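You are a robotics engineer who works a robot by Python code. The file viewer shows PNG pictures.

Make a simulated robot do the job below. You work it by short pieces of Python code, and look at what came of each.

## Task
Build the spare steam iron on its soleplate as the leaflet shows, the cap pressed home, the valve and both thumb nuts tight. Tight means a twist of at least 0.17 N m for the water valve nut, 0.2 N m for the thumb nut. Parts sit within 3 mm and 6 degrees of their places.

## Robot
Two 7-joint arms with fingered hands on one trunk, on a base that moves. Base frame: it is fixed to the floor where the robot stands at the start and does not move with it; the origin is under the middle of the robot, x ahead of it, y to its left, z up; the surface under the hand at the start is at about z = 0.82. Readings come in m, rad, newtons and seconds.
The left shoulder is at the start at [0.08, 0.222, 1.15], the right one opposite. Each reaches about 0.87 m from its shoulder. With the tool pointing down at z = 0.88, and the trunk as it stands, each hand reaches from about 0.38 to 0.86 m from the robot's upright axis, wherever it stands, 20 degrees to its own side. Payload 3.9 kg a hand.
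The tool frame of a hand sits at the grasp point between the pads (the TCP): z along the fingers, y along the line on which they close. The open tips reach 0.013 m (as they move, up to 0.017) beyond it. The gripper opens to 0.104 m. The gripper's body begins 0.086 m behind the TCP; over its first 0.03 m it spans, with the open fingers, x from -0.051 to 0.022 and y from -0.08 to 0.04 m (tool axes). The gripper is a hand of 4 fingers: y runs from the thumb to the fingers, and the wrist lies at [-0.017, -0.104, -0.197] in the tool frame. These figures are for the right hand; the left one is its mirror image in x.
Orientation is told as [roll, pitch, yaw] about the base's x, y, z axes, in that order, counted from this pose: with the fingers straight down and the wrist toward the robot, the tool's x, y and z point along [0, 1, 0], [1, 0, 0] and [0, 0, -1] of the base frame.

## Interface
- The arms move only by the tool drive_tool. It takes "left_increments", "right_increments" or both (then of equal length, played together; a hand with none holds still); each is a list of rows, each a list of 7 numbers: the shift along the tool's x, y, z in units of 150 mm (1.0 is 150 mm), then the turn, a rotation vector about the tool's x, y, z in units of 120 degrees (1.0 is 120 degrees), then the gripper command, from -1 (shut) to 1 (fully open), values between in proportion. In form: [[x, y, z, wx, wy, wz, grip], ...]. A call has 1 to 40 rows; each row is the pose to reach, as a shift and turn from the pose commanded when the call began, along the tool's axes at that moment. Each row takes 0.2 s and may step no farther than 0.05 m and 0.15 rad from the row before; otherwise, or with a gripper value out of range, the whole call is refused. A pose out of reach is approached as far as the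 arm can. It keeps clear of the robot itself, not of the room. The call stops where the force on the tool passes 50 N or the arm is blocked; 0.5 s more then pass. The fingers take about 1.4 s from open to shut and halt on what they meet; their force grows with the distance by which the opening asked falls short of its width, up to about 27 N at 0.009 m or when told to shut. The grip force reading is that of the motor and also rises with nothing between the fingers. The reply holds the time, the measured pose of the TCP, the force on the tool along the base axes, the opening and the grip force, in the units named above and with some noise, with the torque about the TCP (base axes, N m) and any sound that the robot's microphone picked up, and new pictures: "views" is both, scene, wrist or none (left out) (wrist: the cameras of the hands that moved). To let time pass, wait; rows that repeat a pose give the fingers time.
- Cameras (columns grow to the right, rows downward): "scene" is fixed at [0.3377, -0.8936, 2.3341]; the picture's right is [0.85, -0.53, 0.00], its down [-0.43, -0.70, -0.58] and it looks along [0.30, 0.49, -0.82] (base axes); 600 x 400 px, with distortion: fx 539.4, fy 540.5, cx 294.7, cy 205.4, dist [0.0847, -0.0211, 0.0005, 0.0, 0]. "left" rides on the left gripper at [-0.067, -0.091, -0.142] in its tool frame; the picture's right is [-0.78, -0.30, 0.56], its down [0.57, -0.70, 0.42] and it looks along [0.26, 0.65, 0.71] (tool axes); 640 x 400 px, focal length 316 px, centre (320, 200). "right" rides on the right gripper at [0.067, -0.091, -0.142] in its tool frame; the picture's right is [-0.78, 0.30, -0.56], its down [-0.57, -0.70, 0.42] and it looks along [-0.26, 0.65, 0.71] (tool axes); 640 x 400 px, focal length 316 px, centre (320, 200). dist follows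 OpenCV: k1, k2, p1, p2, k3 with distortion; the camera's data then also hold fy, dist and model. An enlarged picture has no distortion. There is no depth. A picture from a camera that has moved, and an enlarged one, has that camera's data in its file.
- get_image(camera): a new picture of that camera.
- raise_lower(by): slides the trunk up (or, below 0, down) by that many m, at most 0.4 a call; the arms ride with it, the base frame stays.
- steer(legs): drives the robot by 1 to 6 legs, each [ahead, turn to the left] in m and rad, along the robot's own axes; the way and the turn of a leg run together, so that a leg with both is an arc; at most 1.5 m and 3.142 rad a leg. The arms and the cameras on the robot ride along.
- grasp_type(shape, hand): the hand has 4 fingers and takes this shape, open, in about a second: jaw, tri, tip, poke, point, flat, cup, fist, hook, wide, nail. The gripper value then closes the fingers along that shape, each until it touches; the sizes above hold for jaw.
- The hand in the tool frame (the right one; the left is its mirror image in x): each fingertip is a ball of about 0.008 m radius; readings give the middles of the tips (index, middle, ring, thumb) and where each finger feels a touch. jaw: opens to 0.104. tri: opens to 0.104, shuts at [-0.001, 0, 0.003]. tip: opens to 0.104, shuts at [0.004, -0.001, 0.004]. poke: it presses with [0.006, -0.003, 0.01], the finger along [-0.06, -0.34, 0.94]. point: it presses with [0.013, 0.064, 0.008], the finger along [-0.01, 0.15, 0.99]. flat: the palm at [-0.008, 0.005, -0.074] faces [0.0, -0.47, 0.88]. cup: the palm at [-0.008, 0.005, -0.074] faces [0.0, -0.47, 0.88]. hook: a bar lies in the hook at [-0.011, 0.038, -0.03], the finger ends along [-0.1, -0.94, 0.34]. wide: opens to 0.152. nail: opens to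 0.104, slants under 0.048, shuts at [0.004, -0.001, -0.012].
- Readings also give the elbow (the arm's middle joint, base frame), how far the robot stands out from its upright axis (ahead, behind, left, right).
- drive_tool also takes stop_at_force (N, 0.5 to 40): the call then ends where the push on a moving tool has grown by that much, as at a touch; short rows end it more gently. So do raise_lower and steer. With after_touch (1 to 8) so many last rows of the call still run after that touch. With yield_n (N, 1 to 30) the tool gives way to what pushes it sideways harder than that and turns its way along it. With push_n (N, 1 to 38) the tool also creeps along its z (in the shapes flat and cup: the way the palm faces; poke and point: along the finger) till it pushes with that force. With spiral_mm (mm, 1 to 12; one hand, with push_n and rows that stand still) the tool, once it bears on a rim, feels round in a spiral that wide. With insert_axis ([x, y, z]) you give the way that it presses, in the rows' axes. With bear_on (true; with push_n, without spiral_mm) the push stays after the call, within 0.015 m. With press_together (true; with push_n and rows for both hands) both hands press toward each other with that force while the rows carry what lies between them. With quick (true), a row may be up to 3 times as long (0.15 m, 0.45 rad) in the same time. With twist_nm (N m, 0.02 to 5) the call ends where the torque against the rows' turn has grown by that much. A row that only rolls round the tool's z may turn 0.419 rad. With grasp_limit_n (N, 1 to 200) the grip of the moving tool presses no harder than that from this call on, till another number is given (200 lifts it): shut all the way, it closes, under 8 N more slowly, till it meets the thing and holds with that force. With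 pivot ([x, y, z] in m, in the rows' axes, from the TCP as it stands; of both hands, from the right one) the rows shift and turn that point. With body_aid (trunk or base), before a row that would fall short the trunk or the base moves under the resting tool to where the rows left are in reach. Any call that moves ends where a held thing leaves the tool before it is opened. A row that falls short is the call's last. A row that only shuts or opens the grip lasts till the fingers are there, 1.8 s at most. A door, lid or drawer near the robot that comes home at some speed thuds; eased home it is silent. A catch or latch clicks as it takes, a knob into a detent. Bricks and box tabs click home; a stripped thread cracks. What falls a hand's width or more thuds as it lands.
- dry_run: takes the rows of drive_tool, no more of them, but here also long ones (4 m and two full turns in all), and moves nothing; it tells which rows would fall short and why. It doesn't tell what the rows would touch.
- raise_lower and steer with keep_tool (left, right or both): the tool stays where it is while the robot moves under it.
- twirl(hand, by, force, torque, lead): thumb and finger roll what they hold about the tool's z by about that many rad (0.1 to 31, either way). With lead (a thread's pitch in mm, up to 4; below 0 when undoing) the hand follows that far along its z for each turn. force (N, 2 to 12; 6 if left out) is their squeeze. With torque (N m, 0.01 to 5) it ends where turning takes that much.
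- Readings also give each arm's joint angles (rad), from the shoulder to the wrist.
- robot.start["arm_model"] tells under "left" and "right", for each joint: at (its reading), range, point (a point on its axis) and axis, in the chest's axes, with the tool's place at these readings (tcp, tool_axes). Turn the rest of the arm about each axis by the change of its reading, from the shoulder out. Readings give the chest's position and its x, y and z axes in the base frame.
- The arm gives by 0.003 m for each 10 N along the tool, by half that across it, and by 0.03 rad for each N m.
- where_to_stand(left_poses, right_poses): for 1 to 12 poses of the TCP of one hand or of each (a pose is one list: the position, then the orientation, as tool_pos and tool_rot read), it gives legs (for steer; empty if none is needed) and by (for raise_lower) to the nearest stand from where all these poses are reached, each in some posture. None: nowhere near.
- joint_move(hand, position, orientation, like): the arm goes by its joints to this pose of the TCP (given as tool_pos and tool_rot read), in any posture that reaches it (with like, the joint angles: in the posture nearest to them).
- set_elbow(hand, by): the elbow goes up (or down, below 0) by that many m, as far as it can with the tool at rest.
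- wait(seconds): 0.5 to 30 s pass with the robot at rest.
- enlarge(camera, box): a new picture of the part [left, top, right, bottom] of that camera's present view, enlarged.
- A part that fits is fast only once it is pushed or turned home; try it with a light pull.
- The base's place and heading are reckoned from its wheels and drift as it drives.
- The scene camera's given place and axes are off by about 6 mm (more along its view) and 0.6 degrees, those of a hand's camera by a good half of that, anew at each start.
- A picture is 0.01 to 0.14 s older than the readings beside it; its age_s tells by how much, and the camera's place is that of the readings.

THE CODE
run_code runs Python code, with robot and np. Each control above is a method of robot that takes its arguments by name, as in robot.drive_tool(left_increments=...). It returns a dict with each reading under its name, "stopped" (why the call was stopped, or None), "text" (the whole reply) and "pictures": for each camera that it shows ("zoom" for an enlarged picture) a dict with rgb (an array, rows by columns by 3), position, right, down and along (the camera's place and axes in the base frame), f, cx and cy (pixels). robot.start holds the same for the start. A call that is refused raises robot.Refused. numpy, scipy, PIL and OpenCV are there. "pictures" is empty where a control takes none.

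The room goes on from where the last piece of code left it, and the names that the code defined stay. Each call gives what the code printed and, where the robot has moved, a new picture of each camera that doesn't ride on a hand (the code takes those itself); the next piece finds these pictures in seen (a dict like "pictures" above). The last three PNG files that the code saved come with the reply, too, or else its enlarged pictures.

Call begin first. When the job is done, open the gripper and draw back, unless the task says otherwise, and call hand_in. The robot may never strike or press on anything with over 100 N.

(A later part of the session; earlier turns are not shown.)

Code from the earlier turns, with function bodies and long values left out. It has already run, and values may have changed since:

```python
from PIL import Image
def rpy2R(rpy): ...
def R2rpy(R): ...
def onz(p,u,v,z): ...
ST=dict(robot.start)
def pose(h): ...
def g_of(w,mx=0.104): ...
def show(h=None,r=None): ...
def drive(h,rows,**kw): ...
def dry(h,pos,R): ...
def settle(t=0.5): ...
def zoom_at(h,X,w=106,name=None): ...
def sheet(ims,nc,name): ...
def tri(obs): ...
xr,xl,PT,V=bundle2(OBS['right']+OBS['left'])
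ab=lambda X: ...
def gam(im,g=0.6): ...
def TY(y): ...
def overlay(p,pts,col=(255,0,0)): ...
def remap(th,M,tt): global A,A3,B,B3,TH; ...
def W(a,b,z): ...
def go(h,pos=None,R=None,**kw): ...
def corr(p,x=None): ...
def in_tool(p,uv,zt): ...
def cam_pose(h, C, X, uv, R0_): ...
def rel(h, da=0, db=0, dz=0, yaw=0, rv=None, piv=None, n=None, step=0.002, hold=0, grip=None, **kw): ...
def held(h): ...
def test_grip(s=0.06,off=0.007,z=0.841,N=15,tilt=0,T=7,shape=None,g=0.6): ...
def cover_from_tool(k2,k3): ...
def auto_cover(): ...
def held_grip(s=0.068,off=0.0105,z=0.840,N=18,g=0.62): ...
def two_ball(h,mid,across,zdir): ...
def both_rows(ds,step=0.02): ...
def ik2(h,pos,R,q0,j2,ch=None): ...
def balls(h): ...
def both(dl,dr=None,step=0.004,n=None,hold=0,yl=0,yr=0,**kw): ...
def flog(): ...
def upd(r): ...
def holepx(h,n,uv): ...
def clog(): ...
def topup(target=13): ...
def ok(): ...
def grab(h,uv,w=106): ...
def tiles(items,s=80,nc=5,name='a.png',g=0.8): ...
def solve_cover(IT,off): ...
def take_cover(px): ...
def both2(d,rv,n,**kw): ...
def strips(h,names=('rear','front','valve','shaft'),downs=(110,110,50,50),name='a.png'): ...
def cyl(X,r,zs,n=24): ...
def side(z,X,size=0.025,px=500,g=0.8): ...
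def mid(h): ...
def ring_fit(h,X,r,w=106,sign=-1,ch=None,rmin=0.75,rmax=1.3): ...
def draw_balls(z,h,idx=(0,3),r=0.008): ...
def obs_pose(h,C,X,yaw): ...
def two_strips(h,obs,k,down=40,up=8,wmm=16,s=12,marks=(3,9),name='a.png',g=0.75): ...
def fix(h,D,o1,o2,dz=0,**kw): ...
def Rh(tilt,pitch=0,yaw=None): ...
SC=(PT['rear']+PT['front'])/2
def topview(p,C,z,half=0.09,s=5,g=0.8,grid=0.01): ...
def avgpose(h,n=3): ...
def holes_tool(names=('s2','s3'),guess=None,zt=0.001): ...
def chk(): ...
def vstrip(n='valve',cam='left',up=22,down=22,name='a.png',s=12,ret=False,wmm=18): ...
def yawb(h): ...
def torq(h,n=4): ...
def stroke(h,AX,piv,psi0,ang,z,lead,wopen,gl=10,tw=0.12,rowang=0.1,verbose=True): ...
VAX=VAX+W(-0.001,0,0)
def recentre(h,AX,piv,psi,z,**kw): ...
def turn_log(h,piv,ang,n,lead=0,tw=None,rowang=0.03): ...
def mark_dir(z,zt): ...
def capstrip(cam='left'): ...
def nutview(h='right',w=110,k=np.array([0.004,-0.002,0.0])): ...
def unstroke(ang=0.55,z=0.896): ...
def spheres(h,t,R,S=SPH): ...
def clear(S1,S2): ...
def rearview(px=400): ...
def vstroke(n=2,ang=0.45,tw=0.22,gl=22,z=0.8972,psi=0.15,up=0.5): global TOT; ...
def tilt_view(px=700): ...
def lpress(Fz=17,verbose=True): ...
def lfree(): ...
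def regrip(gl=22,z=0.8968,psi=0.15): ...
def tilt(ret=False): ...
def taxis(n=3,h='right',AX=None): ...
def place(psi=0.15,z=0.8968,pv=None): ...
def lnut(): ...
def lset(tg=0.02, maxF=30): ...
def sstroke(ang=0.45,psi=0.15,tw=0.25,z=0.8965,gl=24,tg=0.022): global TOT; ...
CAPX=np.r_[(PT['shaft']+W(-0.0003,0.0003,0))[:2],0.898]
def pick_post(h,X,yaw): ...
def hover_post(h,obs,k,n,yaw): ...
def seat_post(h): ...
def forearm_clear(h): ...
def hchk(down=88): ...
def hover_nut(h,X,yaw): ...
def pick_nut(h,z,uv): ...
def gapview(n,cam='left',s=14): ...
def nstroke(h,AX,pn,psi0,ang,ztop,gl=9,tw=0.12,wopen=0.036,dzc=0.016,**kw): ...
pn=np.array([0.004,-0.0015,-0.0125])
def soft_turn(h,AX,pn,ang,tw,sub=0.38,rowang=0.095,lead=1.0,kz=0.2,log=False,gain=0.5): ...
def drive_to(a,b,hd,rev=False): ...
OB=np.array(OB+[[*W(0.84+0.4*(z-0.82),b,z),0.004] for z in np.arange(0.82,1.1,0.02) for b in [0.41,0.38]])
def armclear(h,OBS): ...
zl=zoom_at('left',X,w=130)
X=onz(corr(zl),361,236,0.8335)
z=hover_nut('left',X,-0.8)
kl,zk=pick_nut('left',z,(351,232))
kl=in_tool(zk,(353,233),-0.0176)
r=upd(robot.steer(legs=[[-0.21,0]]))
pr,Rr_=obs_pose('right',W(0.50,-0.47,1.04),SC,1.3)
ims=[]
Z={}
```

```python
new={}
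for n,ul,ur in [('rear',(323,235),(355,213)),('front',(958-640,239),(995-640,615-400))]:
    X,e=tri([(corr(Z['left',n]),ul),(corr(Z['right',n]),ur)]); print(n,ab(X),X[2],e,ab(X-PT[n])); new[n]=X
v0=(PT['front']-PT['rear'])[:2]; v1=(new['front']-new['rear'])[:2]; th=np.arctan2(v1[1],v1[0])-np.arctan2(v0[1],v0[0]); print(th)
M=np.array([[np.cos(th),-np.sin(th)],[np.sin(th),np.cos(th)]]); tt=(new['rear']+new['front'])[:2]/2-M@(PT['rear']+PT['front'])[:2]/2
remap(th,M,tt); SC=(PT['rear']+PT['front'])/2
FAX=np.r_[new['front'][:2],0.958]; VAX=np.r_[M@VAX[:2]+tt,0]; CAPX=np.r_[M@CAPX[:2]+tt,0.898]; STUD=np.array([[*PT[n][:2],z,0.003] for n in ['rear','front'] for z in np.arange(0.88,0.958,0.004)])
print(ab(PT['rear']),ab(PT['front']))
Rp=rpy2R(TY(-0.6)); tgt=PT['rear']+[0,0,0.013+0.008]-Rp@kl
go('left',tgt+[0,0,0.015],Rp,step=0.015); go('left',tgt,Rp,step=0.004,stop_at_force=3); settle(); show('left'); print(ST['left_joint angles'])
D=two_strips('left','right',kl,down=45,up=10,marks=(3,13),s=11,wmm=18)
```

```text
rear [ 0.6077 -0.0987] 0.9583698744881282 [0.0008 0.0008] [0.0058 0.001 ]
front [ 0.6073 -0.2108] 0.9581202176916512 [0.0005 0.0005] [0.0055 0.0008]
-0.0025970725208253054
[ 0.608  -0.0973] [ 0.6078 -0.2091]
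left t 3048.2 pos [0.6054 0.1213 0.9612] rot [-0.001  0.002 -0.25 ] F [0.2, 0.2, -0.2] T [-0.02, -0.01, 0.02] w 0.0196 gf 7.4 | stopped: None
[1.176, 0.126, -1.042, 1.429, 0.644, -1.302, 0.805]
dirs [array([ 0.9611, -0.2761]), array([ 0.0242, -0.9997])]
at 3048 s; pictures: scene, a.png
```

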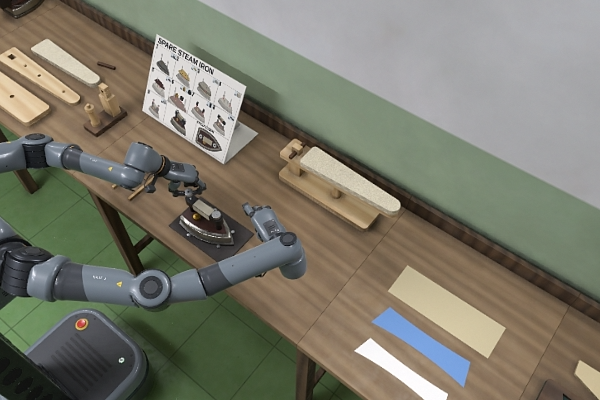

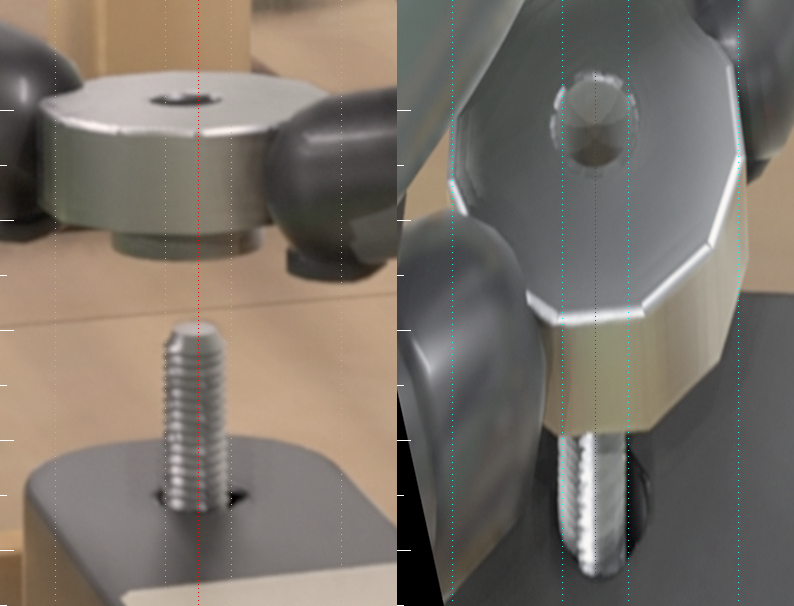

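```python
kbl=kl+[0,0,0.013]
fix('left',D,0.7,-0.65,dz=-4.5,rv=0.03*A3,piv=kbl); settle()
D=two_strips('left','right',kl,down=40,up=10,marks=(3,13),s=11,wmm=18)
```

```text
shift [0.9215 0.6725]
dirs [array([ 0.9612, -0.2757]), array([ 0.0632, -0.998 ])]
at 3050 s; pictures: scene, a.png
```

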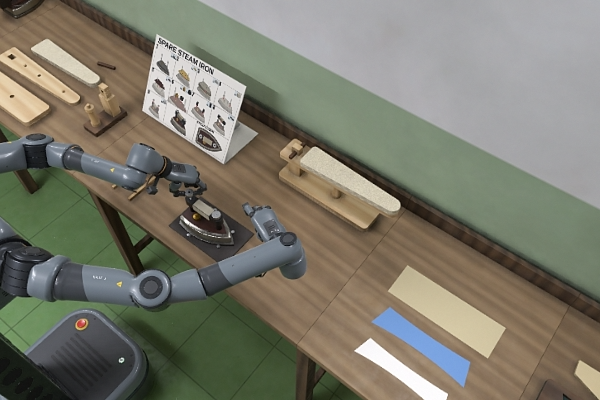

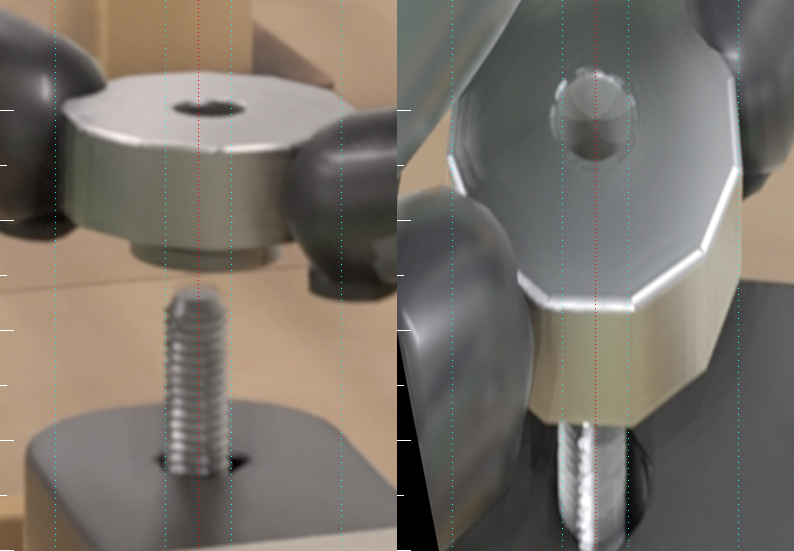

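```python
fix('left',D,-0.6,-0.1); settle()
r=rel('left',0,0,-18,step=0.001,stop_at_force=2.2); settle(); show('left'); print(ST['left_mean force'],ST.get('left_touch'))
D=two_strips('left','right',kl,down=35,up=10,marks=(3,13),s=11,wmm=18)
```

```text
shift [-0.6065  0.0618]
STOPPED: stopped in row 18 (left hand): the force on the tool changed by as much as was asked; the commanded pose now lies on the
left t 3055.1 pos [0.6054 0.1223 0.9431] rot [ 0.023  0.016 -0.243] F [-0.2, 0.8, 0.7] T [-0.01, -0.02, -0.01] w 0.0191 gf 7.6 | stopped: None
[-0.65, -0.08, 0.64] [[-0.0063, 0.0097, -0.0121], None, None, [-0.0025, -0.0147, -0.0136]]
dirs [array([ 0.9611, -0.2762]), array([ 0.0636, -0.998 ])]
at 3055 s; pictures: scene, a.png
```

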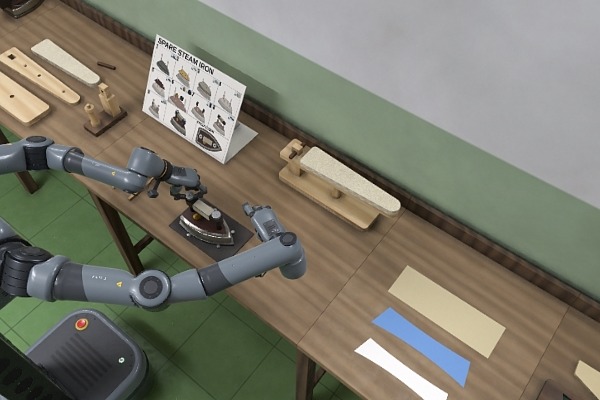

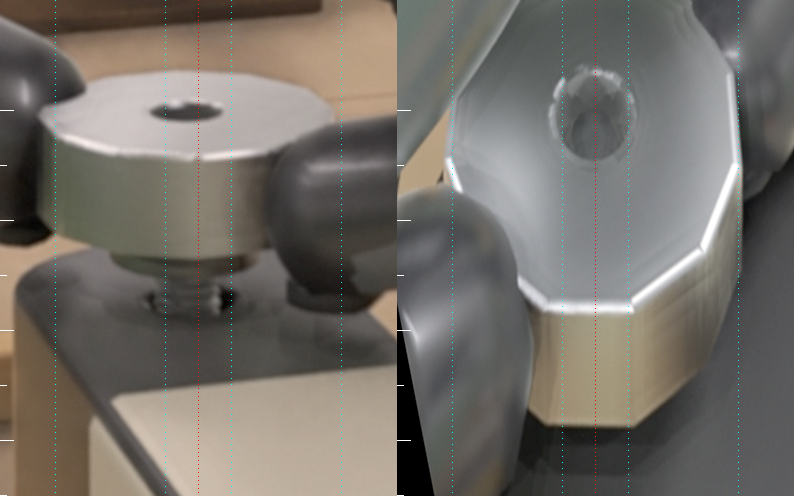

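```python
t=avgpose('left',3); R=pose('left')[1]; RAX=t+R@(kl-[0,0.0012,0]); print(ab(RAX-PT['rear']),RAX[2]); ztopR=RAX[2]-0.0005
pnl=np.array([-0.004,-0.0015,-0.0125])
g0=gapview('rear','right')
r=rel('left',0,0,-0.5,yaw=-0.5,piv=kl,n=6,twist_nm=0.12); print(taxis(2,'left',RAX),ST.get('left_touch'),ST['left_joint angles'])
for i in range(4):
    r,a_,Ts=nstroke('left',RAX,pnl,0.35,1.35,ztopR,sub=0.45,rowang=0.11); ztopR-=a_/2/np.pi/1000
    if r['stopped'] or np.mean(Ts[-2:])>0.075 or ST['left_grip_width']<0.012: break
print(ST['left_joint angles'],ST['left_fingertips'])
im=nutview('left',k=kl)
drive('left',[[0,0,0,0,0,0,g_of(0.036)]]*2); recentre('left',RAX,pnl,-0.2,ztopR-0.014); settle(); sheet([g0,gapview('rear','right'),im],3,'a.png')
```

```text
[-0.0003  0.0005] 0.960643027336809
(np.float64(0.016), array([-0.8, -2.2,  0.7])) [[-0.0062, 0.0117, -0.0123], None, None, [-0.0033, -0.0146, -0.0132]] [1.189, 0.161, -1.012, 1.353, 0.963, -1.126, 0.202]
t 3073.5 turned 1.35 True True w 0.0183 0.0183 T [0.03 0.02 0.  ] Fmax 2.7 z 0.9439 None 
t 3087.7 turned 1.34 True True w 0.0197 0.019 T [-0.02  0.04  0.04] Fmax 3.6 z 0.9452 None 
t 3102.1 turned 1.35 True True w 0.0202 0.02 T [0.05 0.02 0.04] Fmax 2.1 z 0.9456 None 
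t 3116.2 turned 1.34 True True w 0.018 0.0181 T [0.06 0.05 0.05] Fmax 2.8 z 0.9447 None 
[1.449, 0.321, -1.395, 1.417, 1.173, -0.831, 0.524] [[-0.0082, 0.0146, -0.0109], [0.0109, -0.0029, -0.0571], [0.0308, -0.0052, -0.0649], [-0.001, -0.0214, -0.0137]]
at 3120 s; pictures: scene, a.png
```

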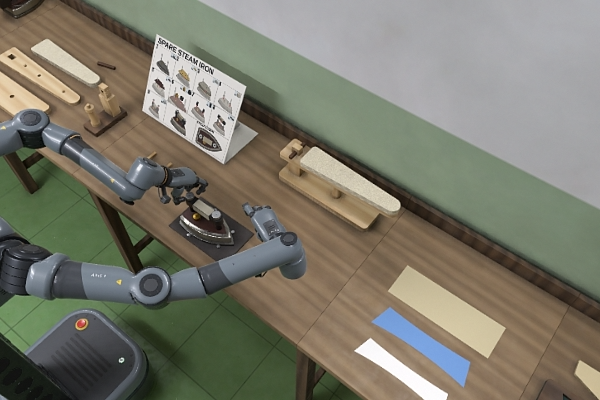

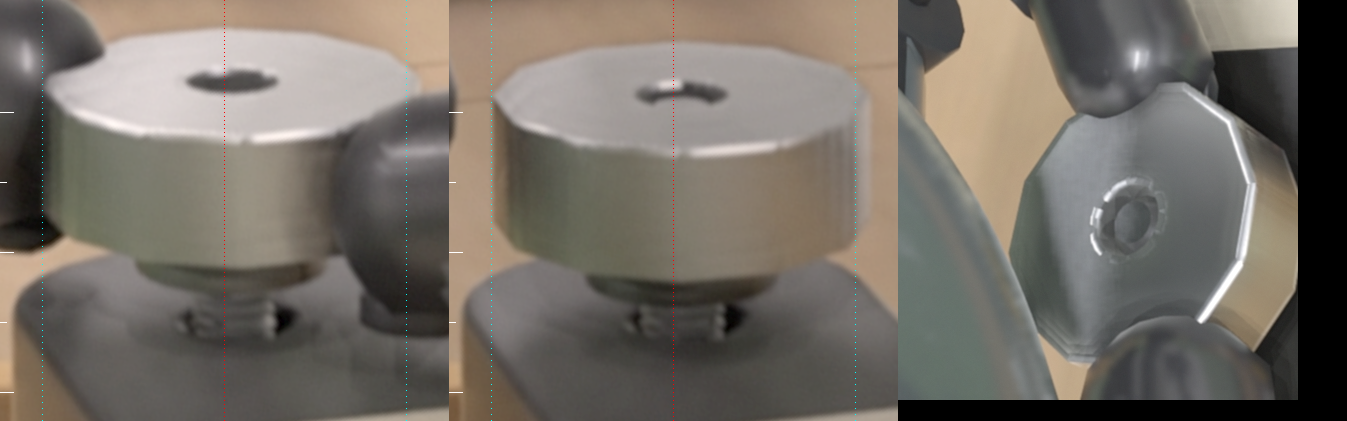

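```python
for i in range(8):
    r,a_,Ts=nstroke('left',RAX,pnl,0.35,1.35,ztopR,sub=0.45,rowang=0.11); ztopR-=a_/2/np.pi/1000
    if r['stopped'] or max(np.abs(Ts))>0.09: break
print(ztopR)
drive('left',[[0,0,0,0,0,0,g_of(0.036)]]*2)
Image.fromarray(gapview('rear','right')).save('g.png')
```

```text
t 3131.8 turned 1.35 True True w 0.0211 0.0195 T [0.01 0.02 0.04] Fmax 6.7 z 0.943 None 
t 3148.2 turned 1.35 True True w 0.021 0.0204 T [0.03 0.02 0.01] Fmax 2.3 z 0.9432 None 
t 3162.0 turned 1.35 True True w 0.0198 0.0194 T [0.01 0.02 0.02] Fmax 0.8 z 0.9422 None 
t 3175.8 turned 1.35 True True w 0.0211 0.0204 T [-0.01  0.02  0.02] Fmax 3.6 z 0.9419 None 
t 3190.0 turned 1.35 True True w 0.0208 0.0202 T [0.03 0.06 0.02] Fmax 2.1 z 0.9411 None 
t 3205.1 turned 1.35 True True w 0.0187 0.0188 T [0.05 0.05 0.02] Fmax 3.8 z 0.9409 None 
t 3220.0 turned 1.35 True True w 0.0206 0.0201 T [0.05 0.04 0.02] Fmax 2.8 z 0.9404 None 
t 3234.9 turned 1.34 True True w 0.0215 0.0216 T [ 0.06  0.01 -0.01] Fmax 2.2 z 0.9413 None 
0.9575688552872407
at 3236 s; pictures: scene, g.png
```

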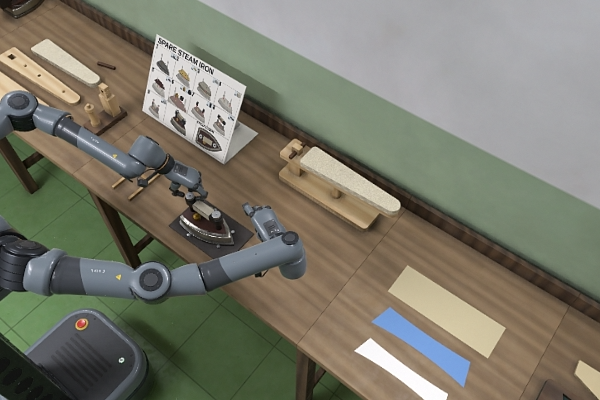

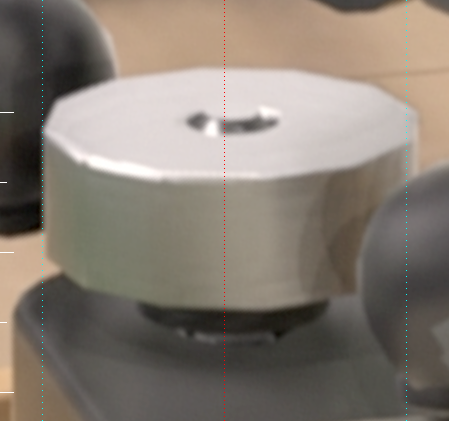

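```python
for i in range(6):
    r,a_,Ts=nstroke('left',RAX,pnl,0.35,1.2,ztopR,gl=12,tw=0.14,sub=0.4,rowang=0.1); ztopR-=a_/2/np.pi/1000
    if r['stopped'] or max(np.abs(Ts))>0.09: break
print(ztopR)
drive('left',[[0,0,0,0,0,0,g_of(0.036)]]*2)
Image.fromarray(gapview('rear','right')).save('g.png')
```

```text
t 3249.1 turned 1.2 True True w 0.0188 0.0189 T [0.05 0.02 0.05] Fmax 2.6 z 0.9421 None 
t 3262.0 turned 1.2 True True w 0.0215 0.0205 T [-0.    0.02  0.03] Fmax 3.5 z 0.9414 None 
t 3274.7 turned 1.19 True True w 0.0196 0.0191 T [0.01 0.02 0.02] Fmax 2.7 z 0.9395 None 
t 3287.8 turned 1.19 True True w 0.0228 0.0181 T [0.04 0.02 0.03] Fmax 3.1 z 0.9421 None 
t 3300.1 turned 1.2 True True w 0.0189 0.0186 T [0.02 0.02 0.07] Fmax 3.5 z 0.9416 None 
t 3313.1 turned 1.2 True True w 0.0215 0.0215 T [0.01 0.04 0.02] Fmax 3.6 z 0.9416 None 
0.9564253270211254
at 3315 s; pictures: scene, g.png
```

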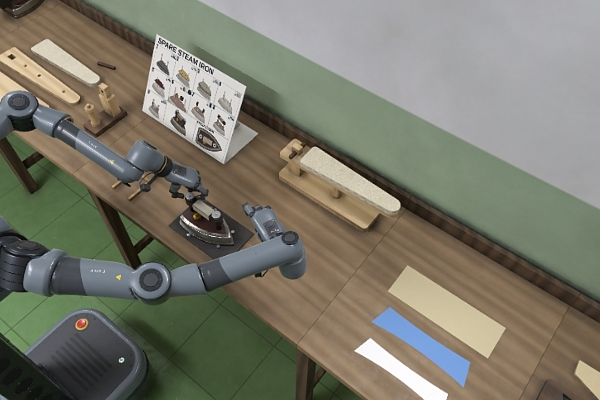

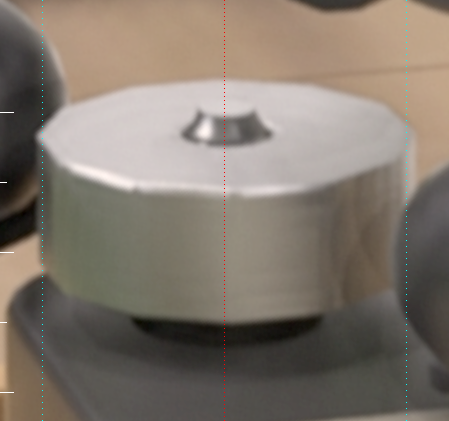

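```python
for i in range(6):
    r,a_,Ts=nstroke('left',RAX,pnl,0.25,0.9,ztopR,gl=18,tw=0.2,sub=0.3,rowang=0.06,log=True); ztopR-=a_/2/np.pi/1000
    if r['stopped'] or max(np.abs(Ts))>0.12: break
print(ztopR)
drive('left',[[0,0,0,0,0,0,g_of(0.036)]]*2)
Image.fromarray(gapview('rear','right')).save('g.png')
```

```text
0.3 0.022 [ 1.5 -5.5  0.5] 0.0198 18.1 True
     0.59 0.026 [-0.1 -5.2 -0.1] 0.0196 17.8 True
     0.9 0.014 [-1.5 -6.  -0.2] 0.0196 17.8 True
t 3330.2 turned 0.9 True True w 0.0205 0.0196 T [0.02 0.03 0.01] Fmax 6.2 z 0.9402 None 
     0.29 0.034 [-1.1  0.7  0.1] 0.0197 18.1 True
     0.6 0.027 [-0.9  0.7 -0. ] 0.0196 17.8 True
     0.89 0.06 [-0.8  0.6  0.1] 0.0196 17.5 True
t 3348.4 turned 0.89 True True w 0.0199 0.0196 T [0.03 0.03 0.06] Fmax 1.6 z 0.9396 None 
     0.3 0.064 [ 0.9 -2.7  0.2] 0.0186 18.3 True
     0.6 0.072 [-0.8  0.2  0.1] 0.0184 18.0 True
     0.89 0.065 [-1.6 -1.9 -0.2] 0.0184 17.7 True
t 3365.0 turned 0.89 True True w 0.0189 0.0184 T [0.06 0.07 0.06] Fmax 3.2 z 0.9402 None 
     0.3 0.102 [ 0.4 -0.1  0.7] 0.0179 18.0 True
     0.6 0.122 [ 1.3 -2.8  1. ] 0.0175 17.6 True
     0.9 0.148 [-1.8 -2.7 -0.1] 0.0176 18.2 True
t 3381.0 turned 0.9 True True w 0.0181 0.0176 T [0.1  0.12 0.15] Fmax 3.2 z 0.9398 None 
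0.9558557114797995
at 3383 s; pictures: scene, g.png
```

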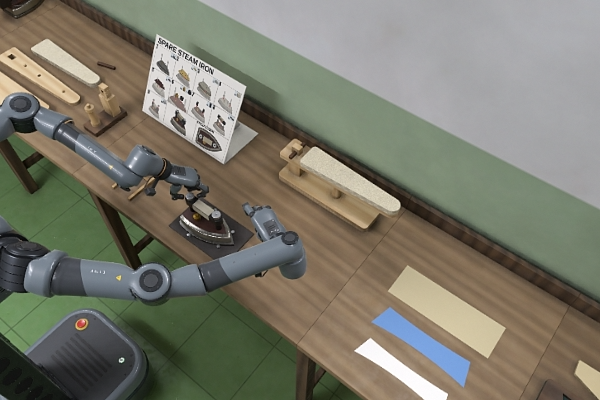

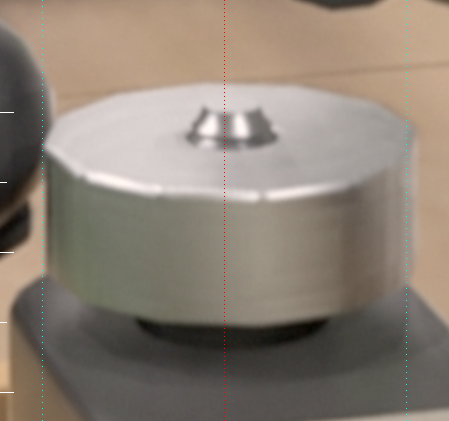

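```python
for i in range(3):
    r,a_,Ts=nstroke('left',RAX,pnl,0.2,0.75,ztopR,gl=24,tw=0.33,sub=0.25,rowang=0.05,log=True); ztopR-=a_/2/np.pi/1000
    if r['stopped'] or max(np.abs(Ts))>0.235: break
print(ztopR)
drive('left',[[0,0,0,0,0,0,g_of(0.036)]]*2)
Image.fromarray(gapview('rear','right')).save('g.png')
```

```text
0.25 0.061 [ 2.4 -0.9  1. ] 0.0103 24.3 True
t 3392.2 turned 0.25 True True w 0.0135 0.0103 T [0.06] Fmax 2.6 z 0.939 None 
     0.24 0.082 [ 0.2 -0.2  0.1] 0.0188 23.8 True
     0.49 0.193 [-0.8  0.4 -0.1] 0.0188 23.7 True
     0.74 0.227 [ 1.2 -0.8  0.1] 0.0185 24.4 True
t 3407.4 turned 0.74 True True w 0.0199 0.0185 T [0.08 0.19 0.23] Fmax 1.9 z 0.9394 None 
     0.24 0.244 [-0.4  0.1  2.1] 0.0186 23.9 True
     0.49 0.252 [ 1.5 -2.4  0.9] 0.0183 24.0 True
     0.75 0.046 [-1.2 -6.8  0.6] 0.0175 24.7 True
t 3423.8 turned 0.75 True True w 0.0187 0.0175 T [0.24 0.25 0.05] Fmax 6.9 z 0.939 None 
0.9555789410337627
at 3426 s; pictures: scene, g.png
```

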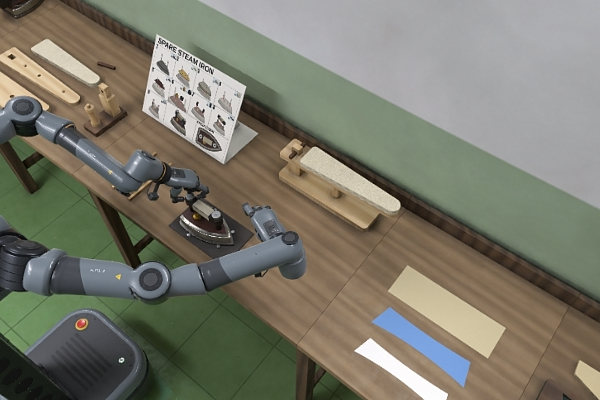

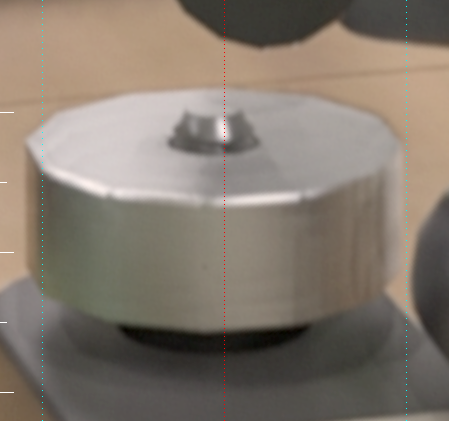

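```python
print(ST.get('heard'), r['text'])
z=robot.enlarge(camera='scene',box=[160,170,280,270])['pictures']['zoom']; Image.fromarray(z['rgb']).save('s.png')
p=robot.get_image(camera='right')['pictures']['right']; Image.fromarray(gam(p['rgb'],0.8)).resize((1280,800),Image.BICUBIC).save('r.png')
p=robot.get_image(camera='left')['pictures']['left']; Image.fromarray(gam(p['rgb'],0.8)).resize((1280,800),Image.BICUBIC).save('l.png')
```

```text
None time: 3422.3
left_tool_pos: [0.6048, 0.1213, 0.9397]
left_tool_rot: [0.002, -0.006, -0.187]
left_ft_force: [2.1, -3.8, 0.6]
left_torque: [0.06, -0.03, 0.19]
left_grip_width: 0.0184
left_finger_force: 23.9
left_shape: nail
left_fingertips: [[-0.0089, 0.0145, -0.0127], [0.0114, -0.0031, -0.0578], [0.0295, -0.0048, -0.0639], [-0.0007, -0.0201, -0.0125]]
left_touch: [[-0.0062, 0.011, -0.0117], -, -, [-0.0007, -0.0137, -0.0135]]
left_joint angles: [1.513, 0.276, -1.564, 1.452, 0.897, -0.956, 1.234]
left_elbow: [0.2893, 0.4305, 1.2038]
right_tool_pos: [0.7104, -0.1075, 1.0266]
right_tool_rot: [-0.008, -0.751, 1.516]
right_ft_force: [0.3, 0.1, 0.0]
right_torque: [-0.02, -0.02, 0.03]
right_grip_width: 0.0383
right_finger_force: 0.0
right_shape: nail
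right_fingertips: [[0.01, 0.0258, -0.0123], [-0.0116, -0.0029, -0.0455], [-0.0296, -0.0076, -0.054], [0.0001, -0.0277, -0.0126]]
right_joint angles: [0.833, 1.189, -0.546, 0.595, 2.656, -1.662, -1.6]
right_elbow: [0.3831, -0.2275, 1.1723]
left joints allow a turn about the tool's z of: [1.396, -1.047]
trunk travel left (down, up): [-0.662, 0.278]
robot x, y, heading: [-0.004, 0.1245, 0.348]
stands out: [0.635, 0.244, 0.285, 0.71]
chest position: [-0.004, 0.1215, 1.2092]
chest axes: [[0.9403, 0.3404, -0.0003], [-0.3404, 0.9403, 0.001], [0.0006, -0.0008, 1.0]]
at 3426 s; pictures: s.png, r.png, l.png
```

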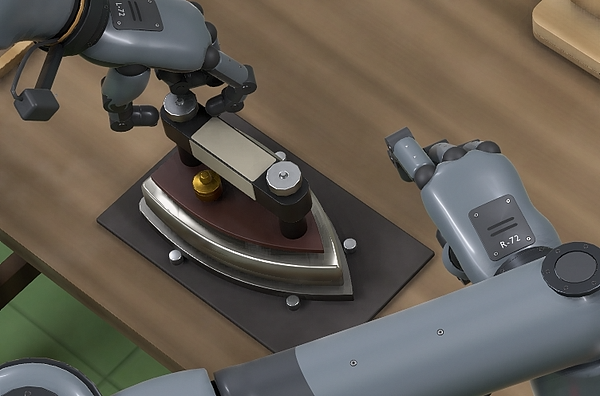

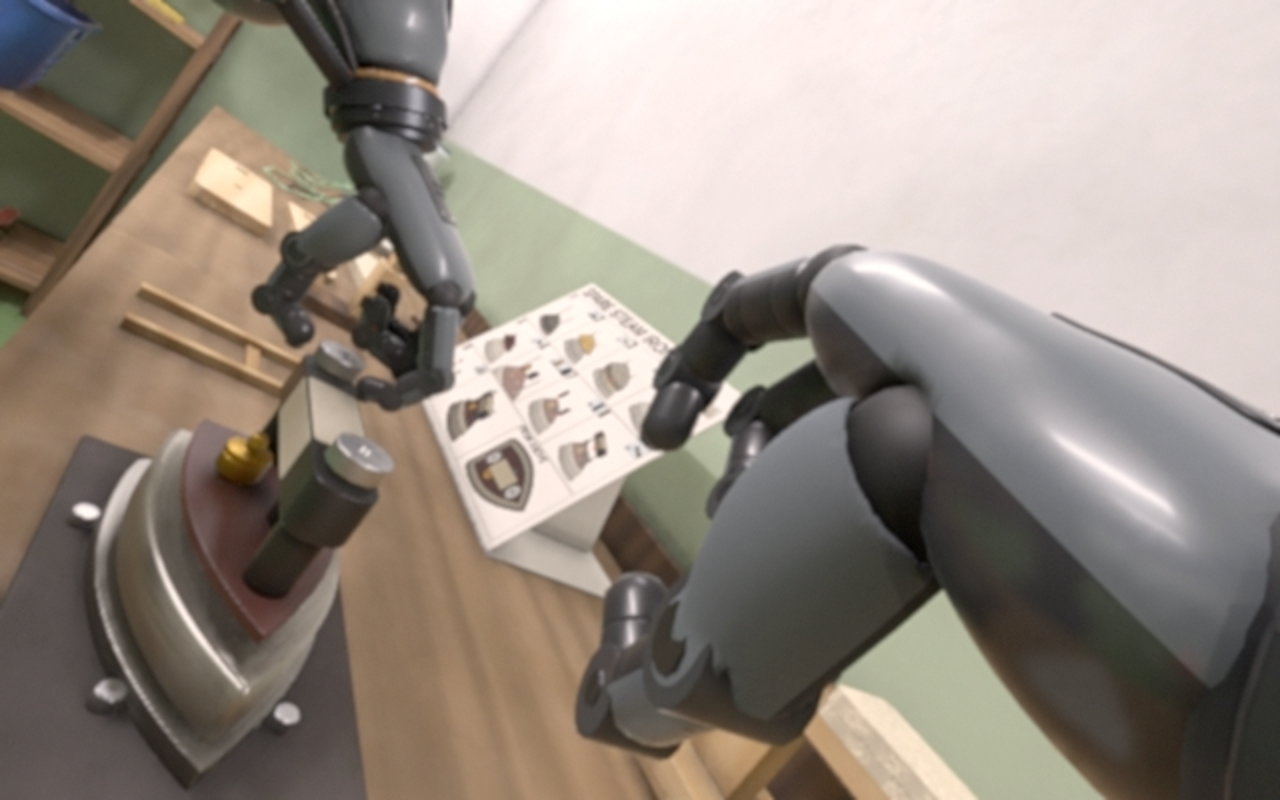

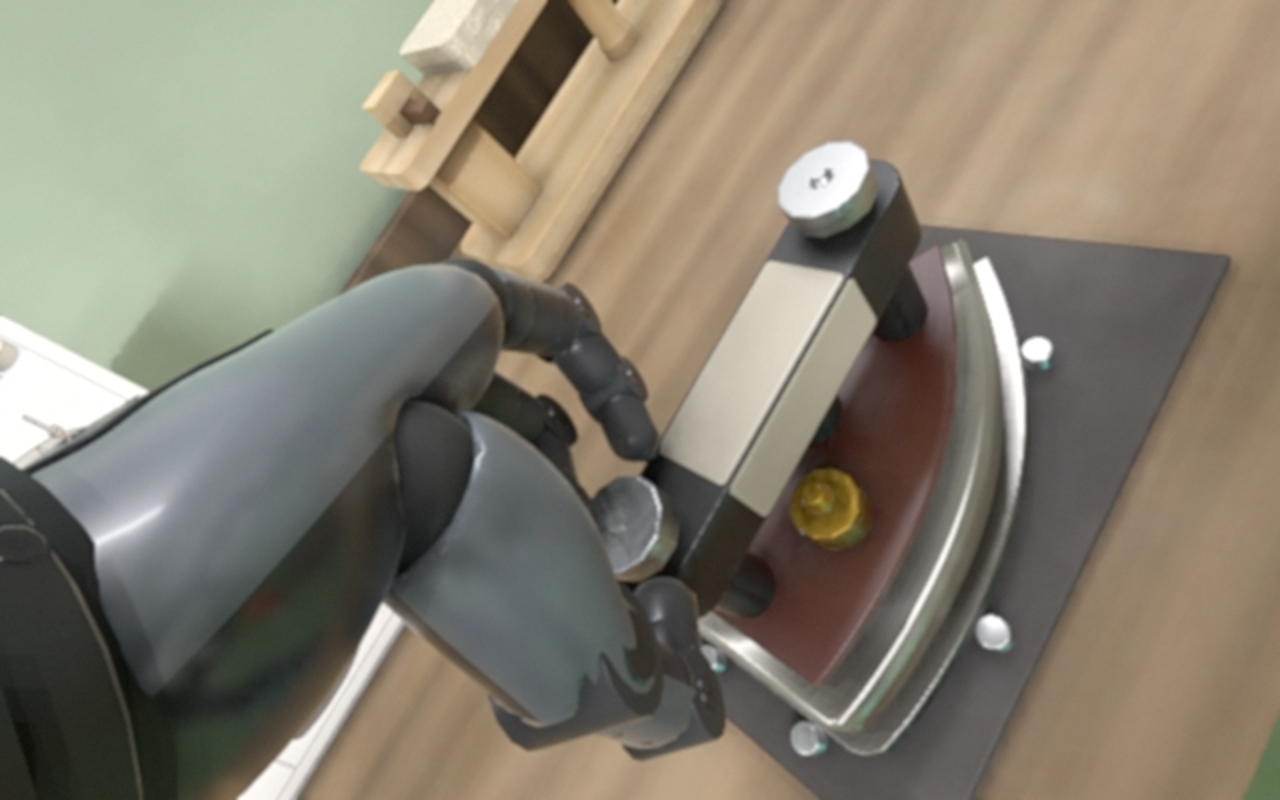

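```python
recentre('left',RAX,pnl,0.2,ztopR-0.015); t=avgpose('left',3); print(t)
a=nutview('left',k=np.array([-0.004,-0.002,-0.012])); Image.fromarray(a).resize((800,800)).save('n.png')
Image.fromarray(np.hstack([gapview('rear','right'),gapview('front','right')])).save('g.png')
```

```text
[0.6056 0.1274 0.9419]
at 3430 s; pictures: scene, n.png, g.png
```

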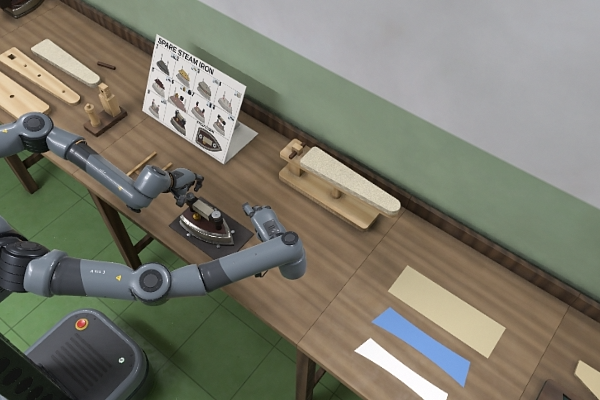

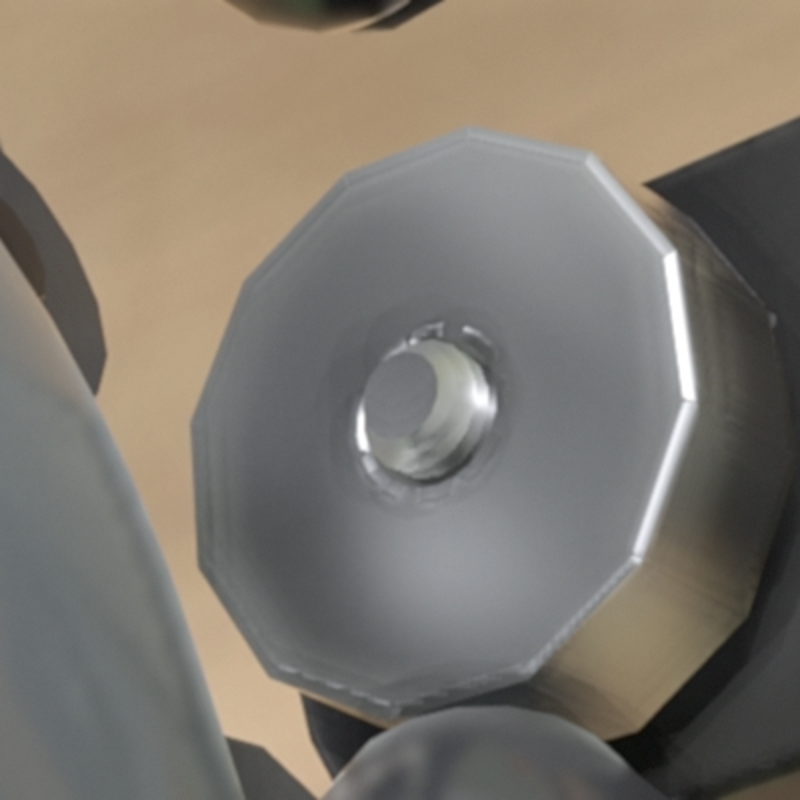

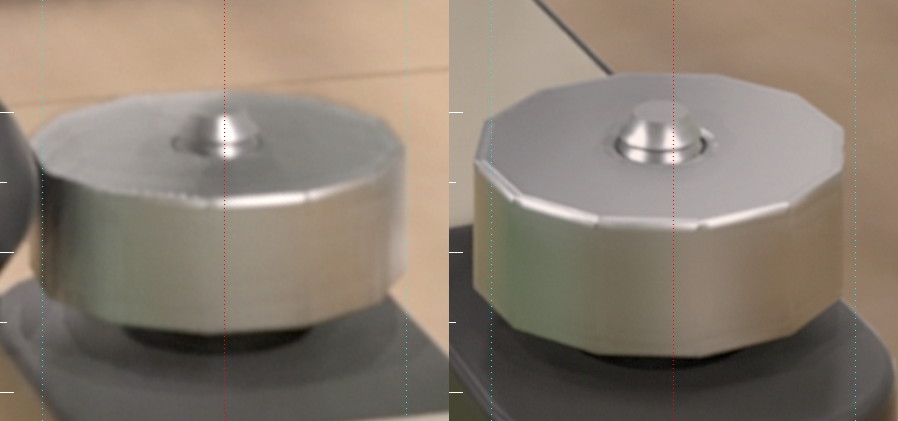

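```python
def tsteps(h,AX,pn,psi0,ztop,gl=24,goal=0.27,step=0.08,nmax=8,dzc=0.016,wopen=0.036,pic=None):
    drive(h,[[0,0,0,0,0,0,g_of(wopen)]]*2); z=ztop-dzc
    recentre(h,AX,pn,psi0,z+0.001); t=avgpose(h,2); R=pose(h)[1]; d=ab(AX-(t+R@pn))*1000; rel(h,d[0],d[1],(z-t[2])*1000)
    drive(h,[[0,0,0,0,0,0,-1]]*2,grasp_limit_n=gl); T,F=taxis(3,h,AX); print('grip',ST[h+'_grip_width'],ST.get(h+'_touch'),T,F)
    y0=yawb(h); Ts=[]
    if ST[h+'_grip_width']<0.015: return Ts
    for i in range(nmax):
        t,R=pose(h); ey=R[:,1]*[1,1,0]; ex=R[:,0]*[1,1,0]; dv=ey*np.clip(F@ey/4,-1,1)+ex*np.clip(F@ex/6,-0.5,0.5); f=ab(dv)
        r=rel(h,f[0],f[1],np.clip(F[2]*0.2,-0.5,0.5),yaw=-step,piv=pn,n=2)
        T,F=taxis(4,h,AX); Ts.append(T); print('   ',round(y0-yawb(h),2),T,F,ST[h+'_grip_width'],ST[h+'_finger_force'],ST.get(h+'_touch'),ST.get('heard'))
        if r['stopped'] or T>goal or ST[h+'_grip_width']<0.013: break
    return Ts
Ts=tsteps('left',RAX,pnl,0.2,ztopR,gl=26,goal=0.27)
drive('left',[[0,0,0,0,0,0,g_of(0.036)]]*2)
recentre('left',RAX,pnl,0.2,ztopR-0.015)
b=nutview('left',k=np.array([-0.004,-0.002,-0.012])); Image.fromarray(np.hstack([a,b])).resize((1200,600)).save('n.png')
Image.fromarray(np.hstack([gapview('rear','right'),gapview('front','right')])).save('g.png')
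```

```text
grip 0.0172 [[-0.0075, 0.0086, -0.0107], None, None, [-0.0022, -0.015, -0.0128]] 0.016 [-1.7  3.9  0.1]
    0.07 0.067 [-2.9  5.7  0.9] 0.0171 26.1 [[-0.0087, 0.0096, -0.0125], None, None, [-0.0028, -0.0137, -0.0137]] None
    0.16 0.126 [-2.8  6.1  0.1] 0.0172 25.9 [[-0.0087, 0.0098, -0.0121], None, None, [-0.0039, -0.0149, -0.0127]] None
    0.23 0.192 [-2.   6.7 -0.2] 0.0167 26.1 [[-0.0092, 0.0102, -0.0122], None, None, [-0.0033, -0.0139, -0.0129]] None
    0.31 0.249 [-2.6  7.3  0.7] 0.0166 26.3 [[-0.0107, 0.0096, -0.012], None, None, [-0.0036, -0.0133, -0.0129]] None
    0.38 0.29 [ 0.   6.4 -0.1] 0.0166 26.0 [[-0.01, 0.0103, -0.0121], None, None, [-0.0022, -0.0123, -0.0134]] None
at 3454 s; pictures: scene, n.png, g.png
```

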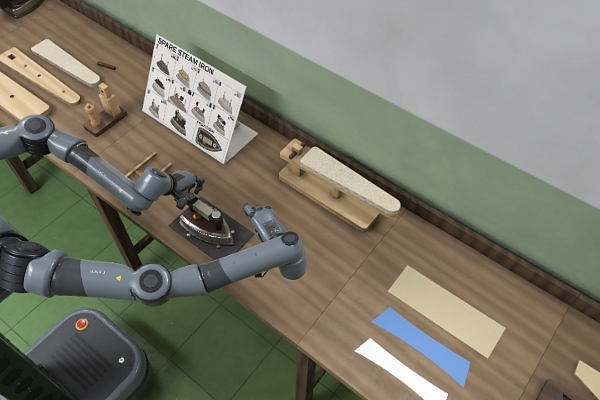

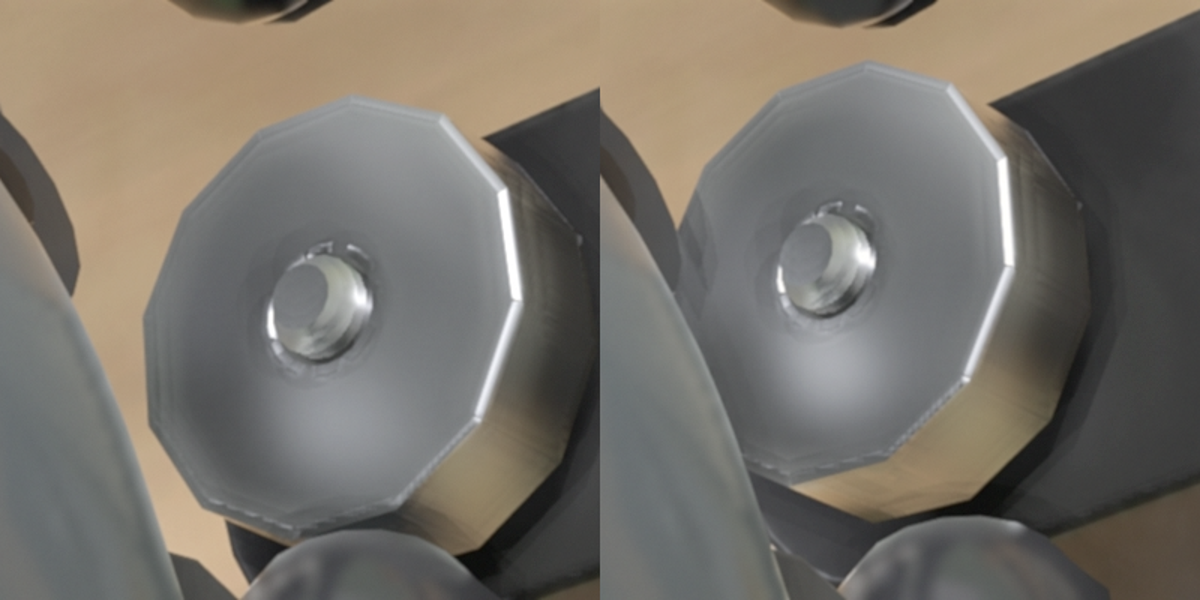

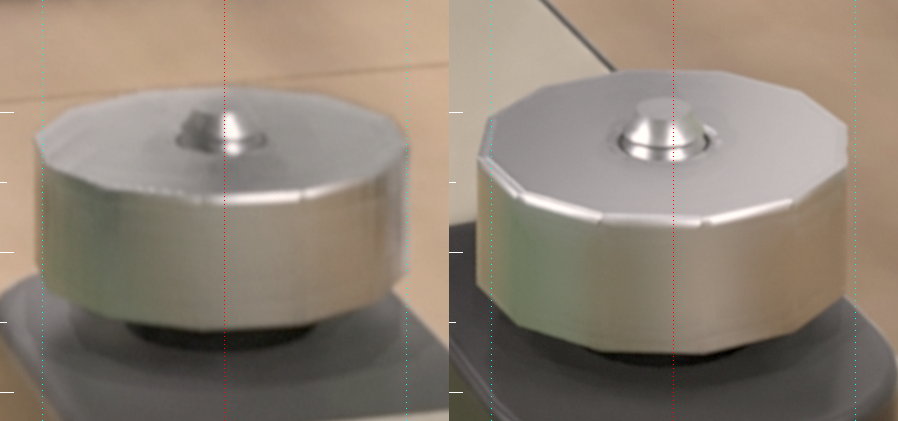

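```python
drive('left',[[0,0,0,0,0,0,g_of(0.046)]]*2)
rel('left',0,0,60,step=0.012)
print(SC, ab(SC))
pl=cam_pose('left',W(0.635,0.14,1.02),SC,(450,170),rpy2R(TY(-1.3))); print(pl, ab(pl[0])); print(dry('left',pl[0],pl[1]))
Rt=rpy2R(TY(0.55)); pr=np.r_[FAX[:2],1.0]; print(dry('right',pr,Rt))
print(ab(pose('left')[0]),pose('left')[0],ab(pose('right')[0]),yawb('right'))
```

```text
[0.6234 0.0664 0.9585] [ 0.6079 -0.1532]
(array([0.6645, 0.224 , 0.9639]), array([[ 0.8899,  0.4396,  0.1217],
       [ 0.3933, -0.6044, -0.6928],
       [-0.231 ,  0.6644, -0.7108]])) [ 0.7009 -0.0195]
every row is in reach
left fingertips at the last pose, as now bent (base frame): [[0.669, 0.212, 0.993], [0.669, 0.263, 0.99], [0.683, 0.279, 0.989], [0.65, 0.253, 0.951]]
every row is in reach
right fingertips at the last pose, as now bent (base frame): [[0.651, 0.042, 1.012], [0.649, 0.006, 1.046], [0.662, -0.009, 1.054], [0.625, -0.007, 1.013]]
[ 0.6044 -0.0981] [0.601  0.1169 1.0033] [ 0.6284 -0.3455] 1.1619993406980595
at 3457 s; pictures: scene
```

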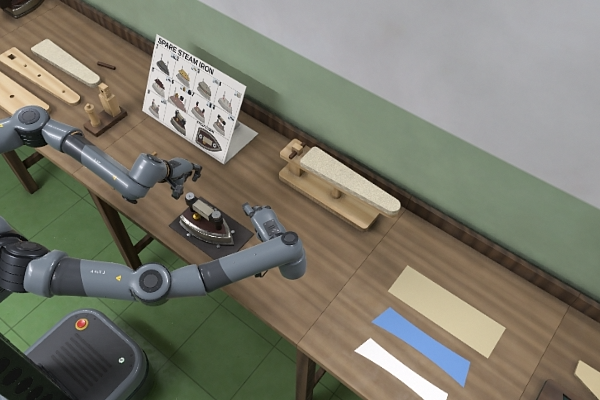

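```python
go('left',pl[0]+[0,0,0.06],pl[1]); go('left',pl[0],pl[1])
print(ST['left_ft_force'])
tl,im=tilt(True); print('tilt',tl); Image.fromarray(im).save('t.png')
go('right',np.r_[FAX[:2],1.03],Rt); recentre('right',FAX,pn,0.55,0.985)
a=nutview('right',w=150,k=np.array([0.004,-0.002,0.02])); Image.fromarray(a).save('n.png')
p=robot.get_image(camera='left')['pictures']['left']; Image.fromarray(gam(p['rgb'],0.8)).resize((1280,800),Image.BICUBIC).save('l.png')
```

```text
[0.2, -1.0, -0.7]
tilt 0.008
at 3465 s; pictures: scene, t.png, n.png, l.png
```

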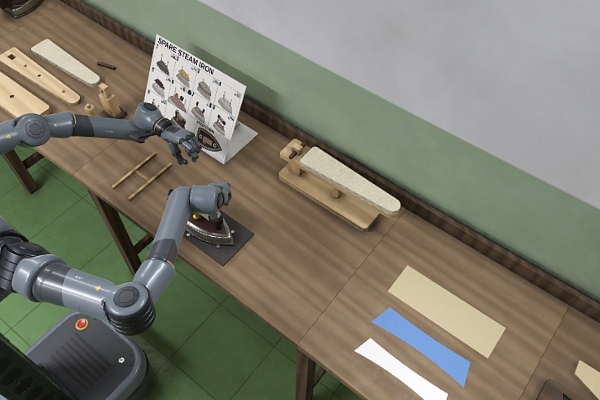

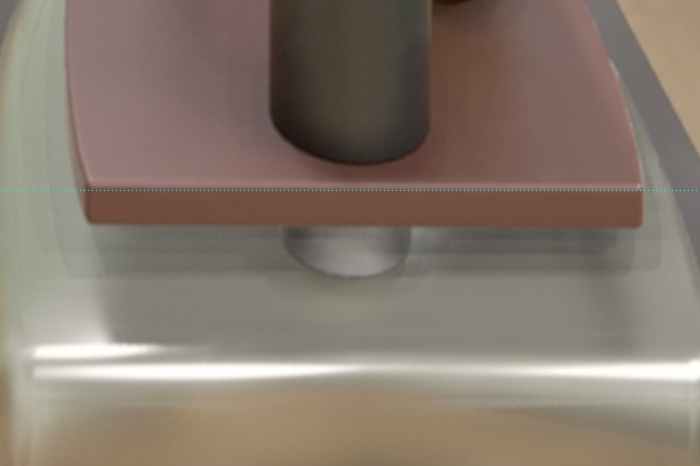

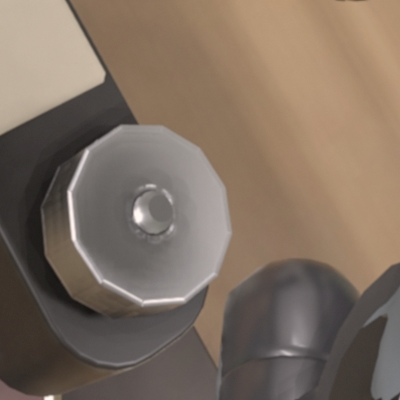

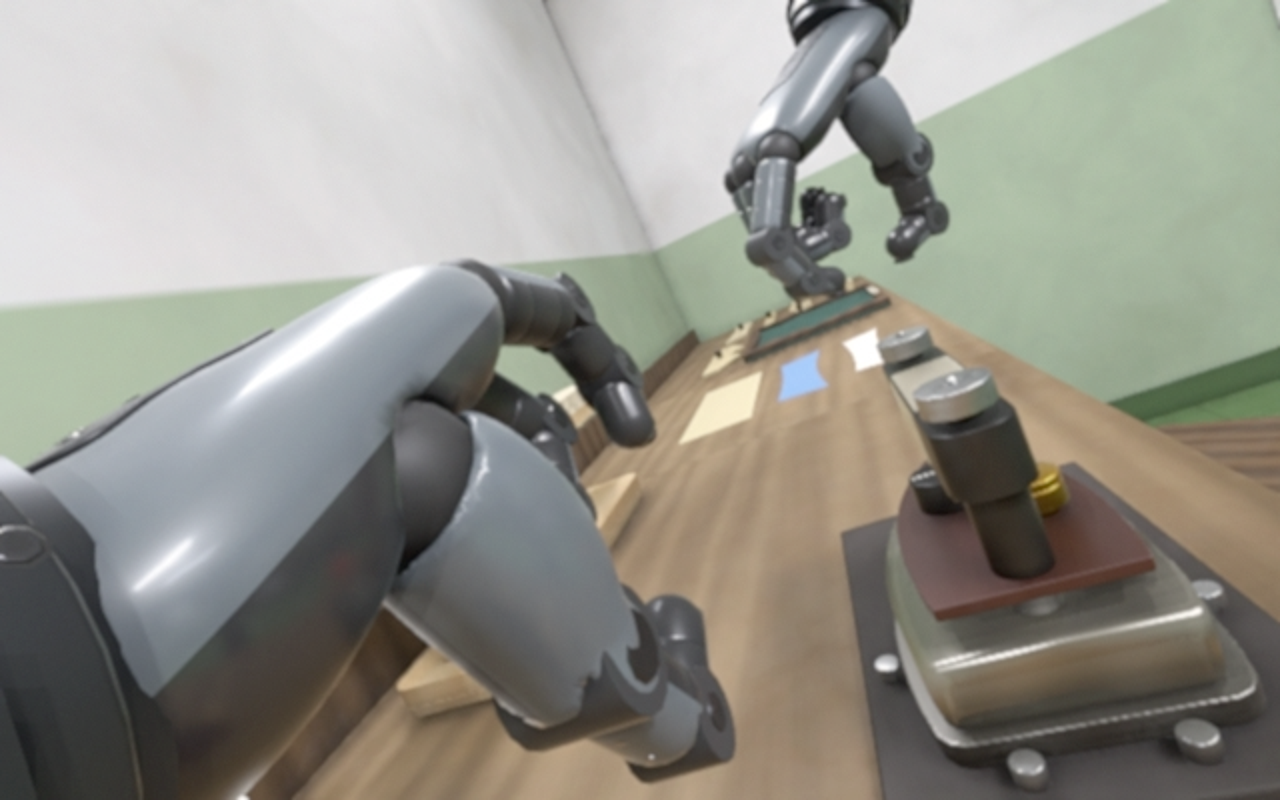

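```python
z=zoom_at('right',np.r_[FAX[:2],0.9585],w=106); q=corr(z)
top,f=topview(z,np.r_[FAX[:2],0.9585],0.9585,half=0.016,s=20,g=0.9,grid=0.005); Image.fromarray(top).save('n.png')
```

```text
at 3465 s; pictures: n.png
```

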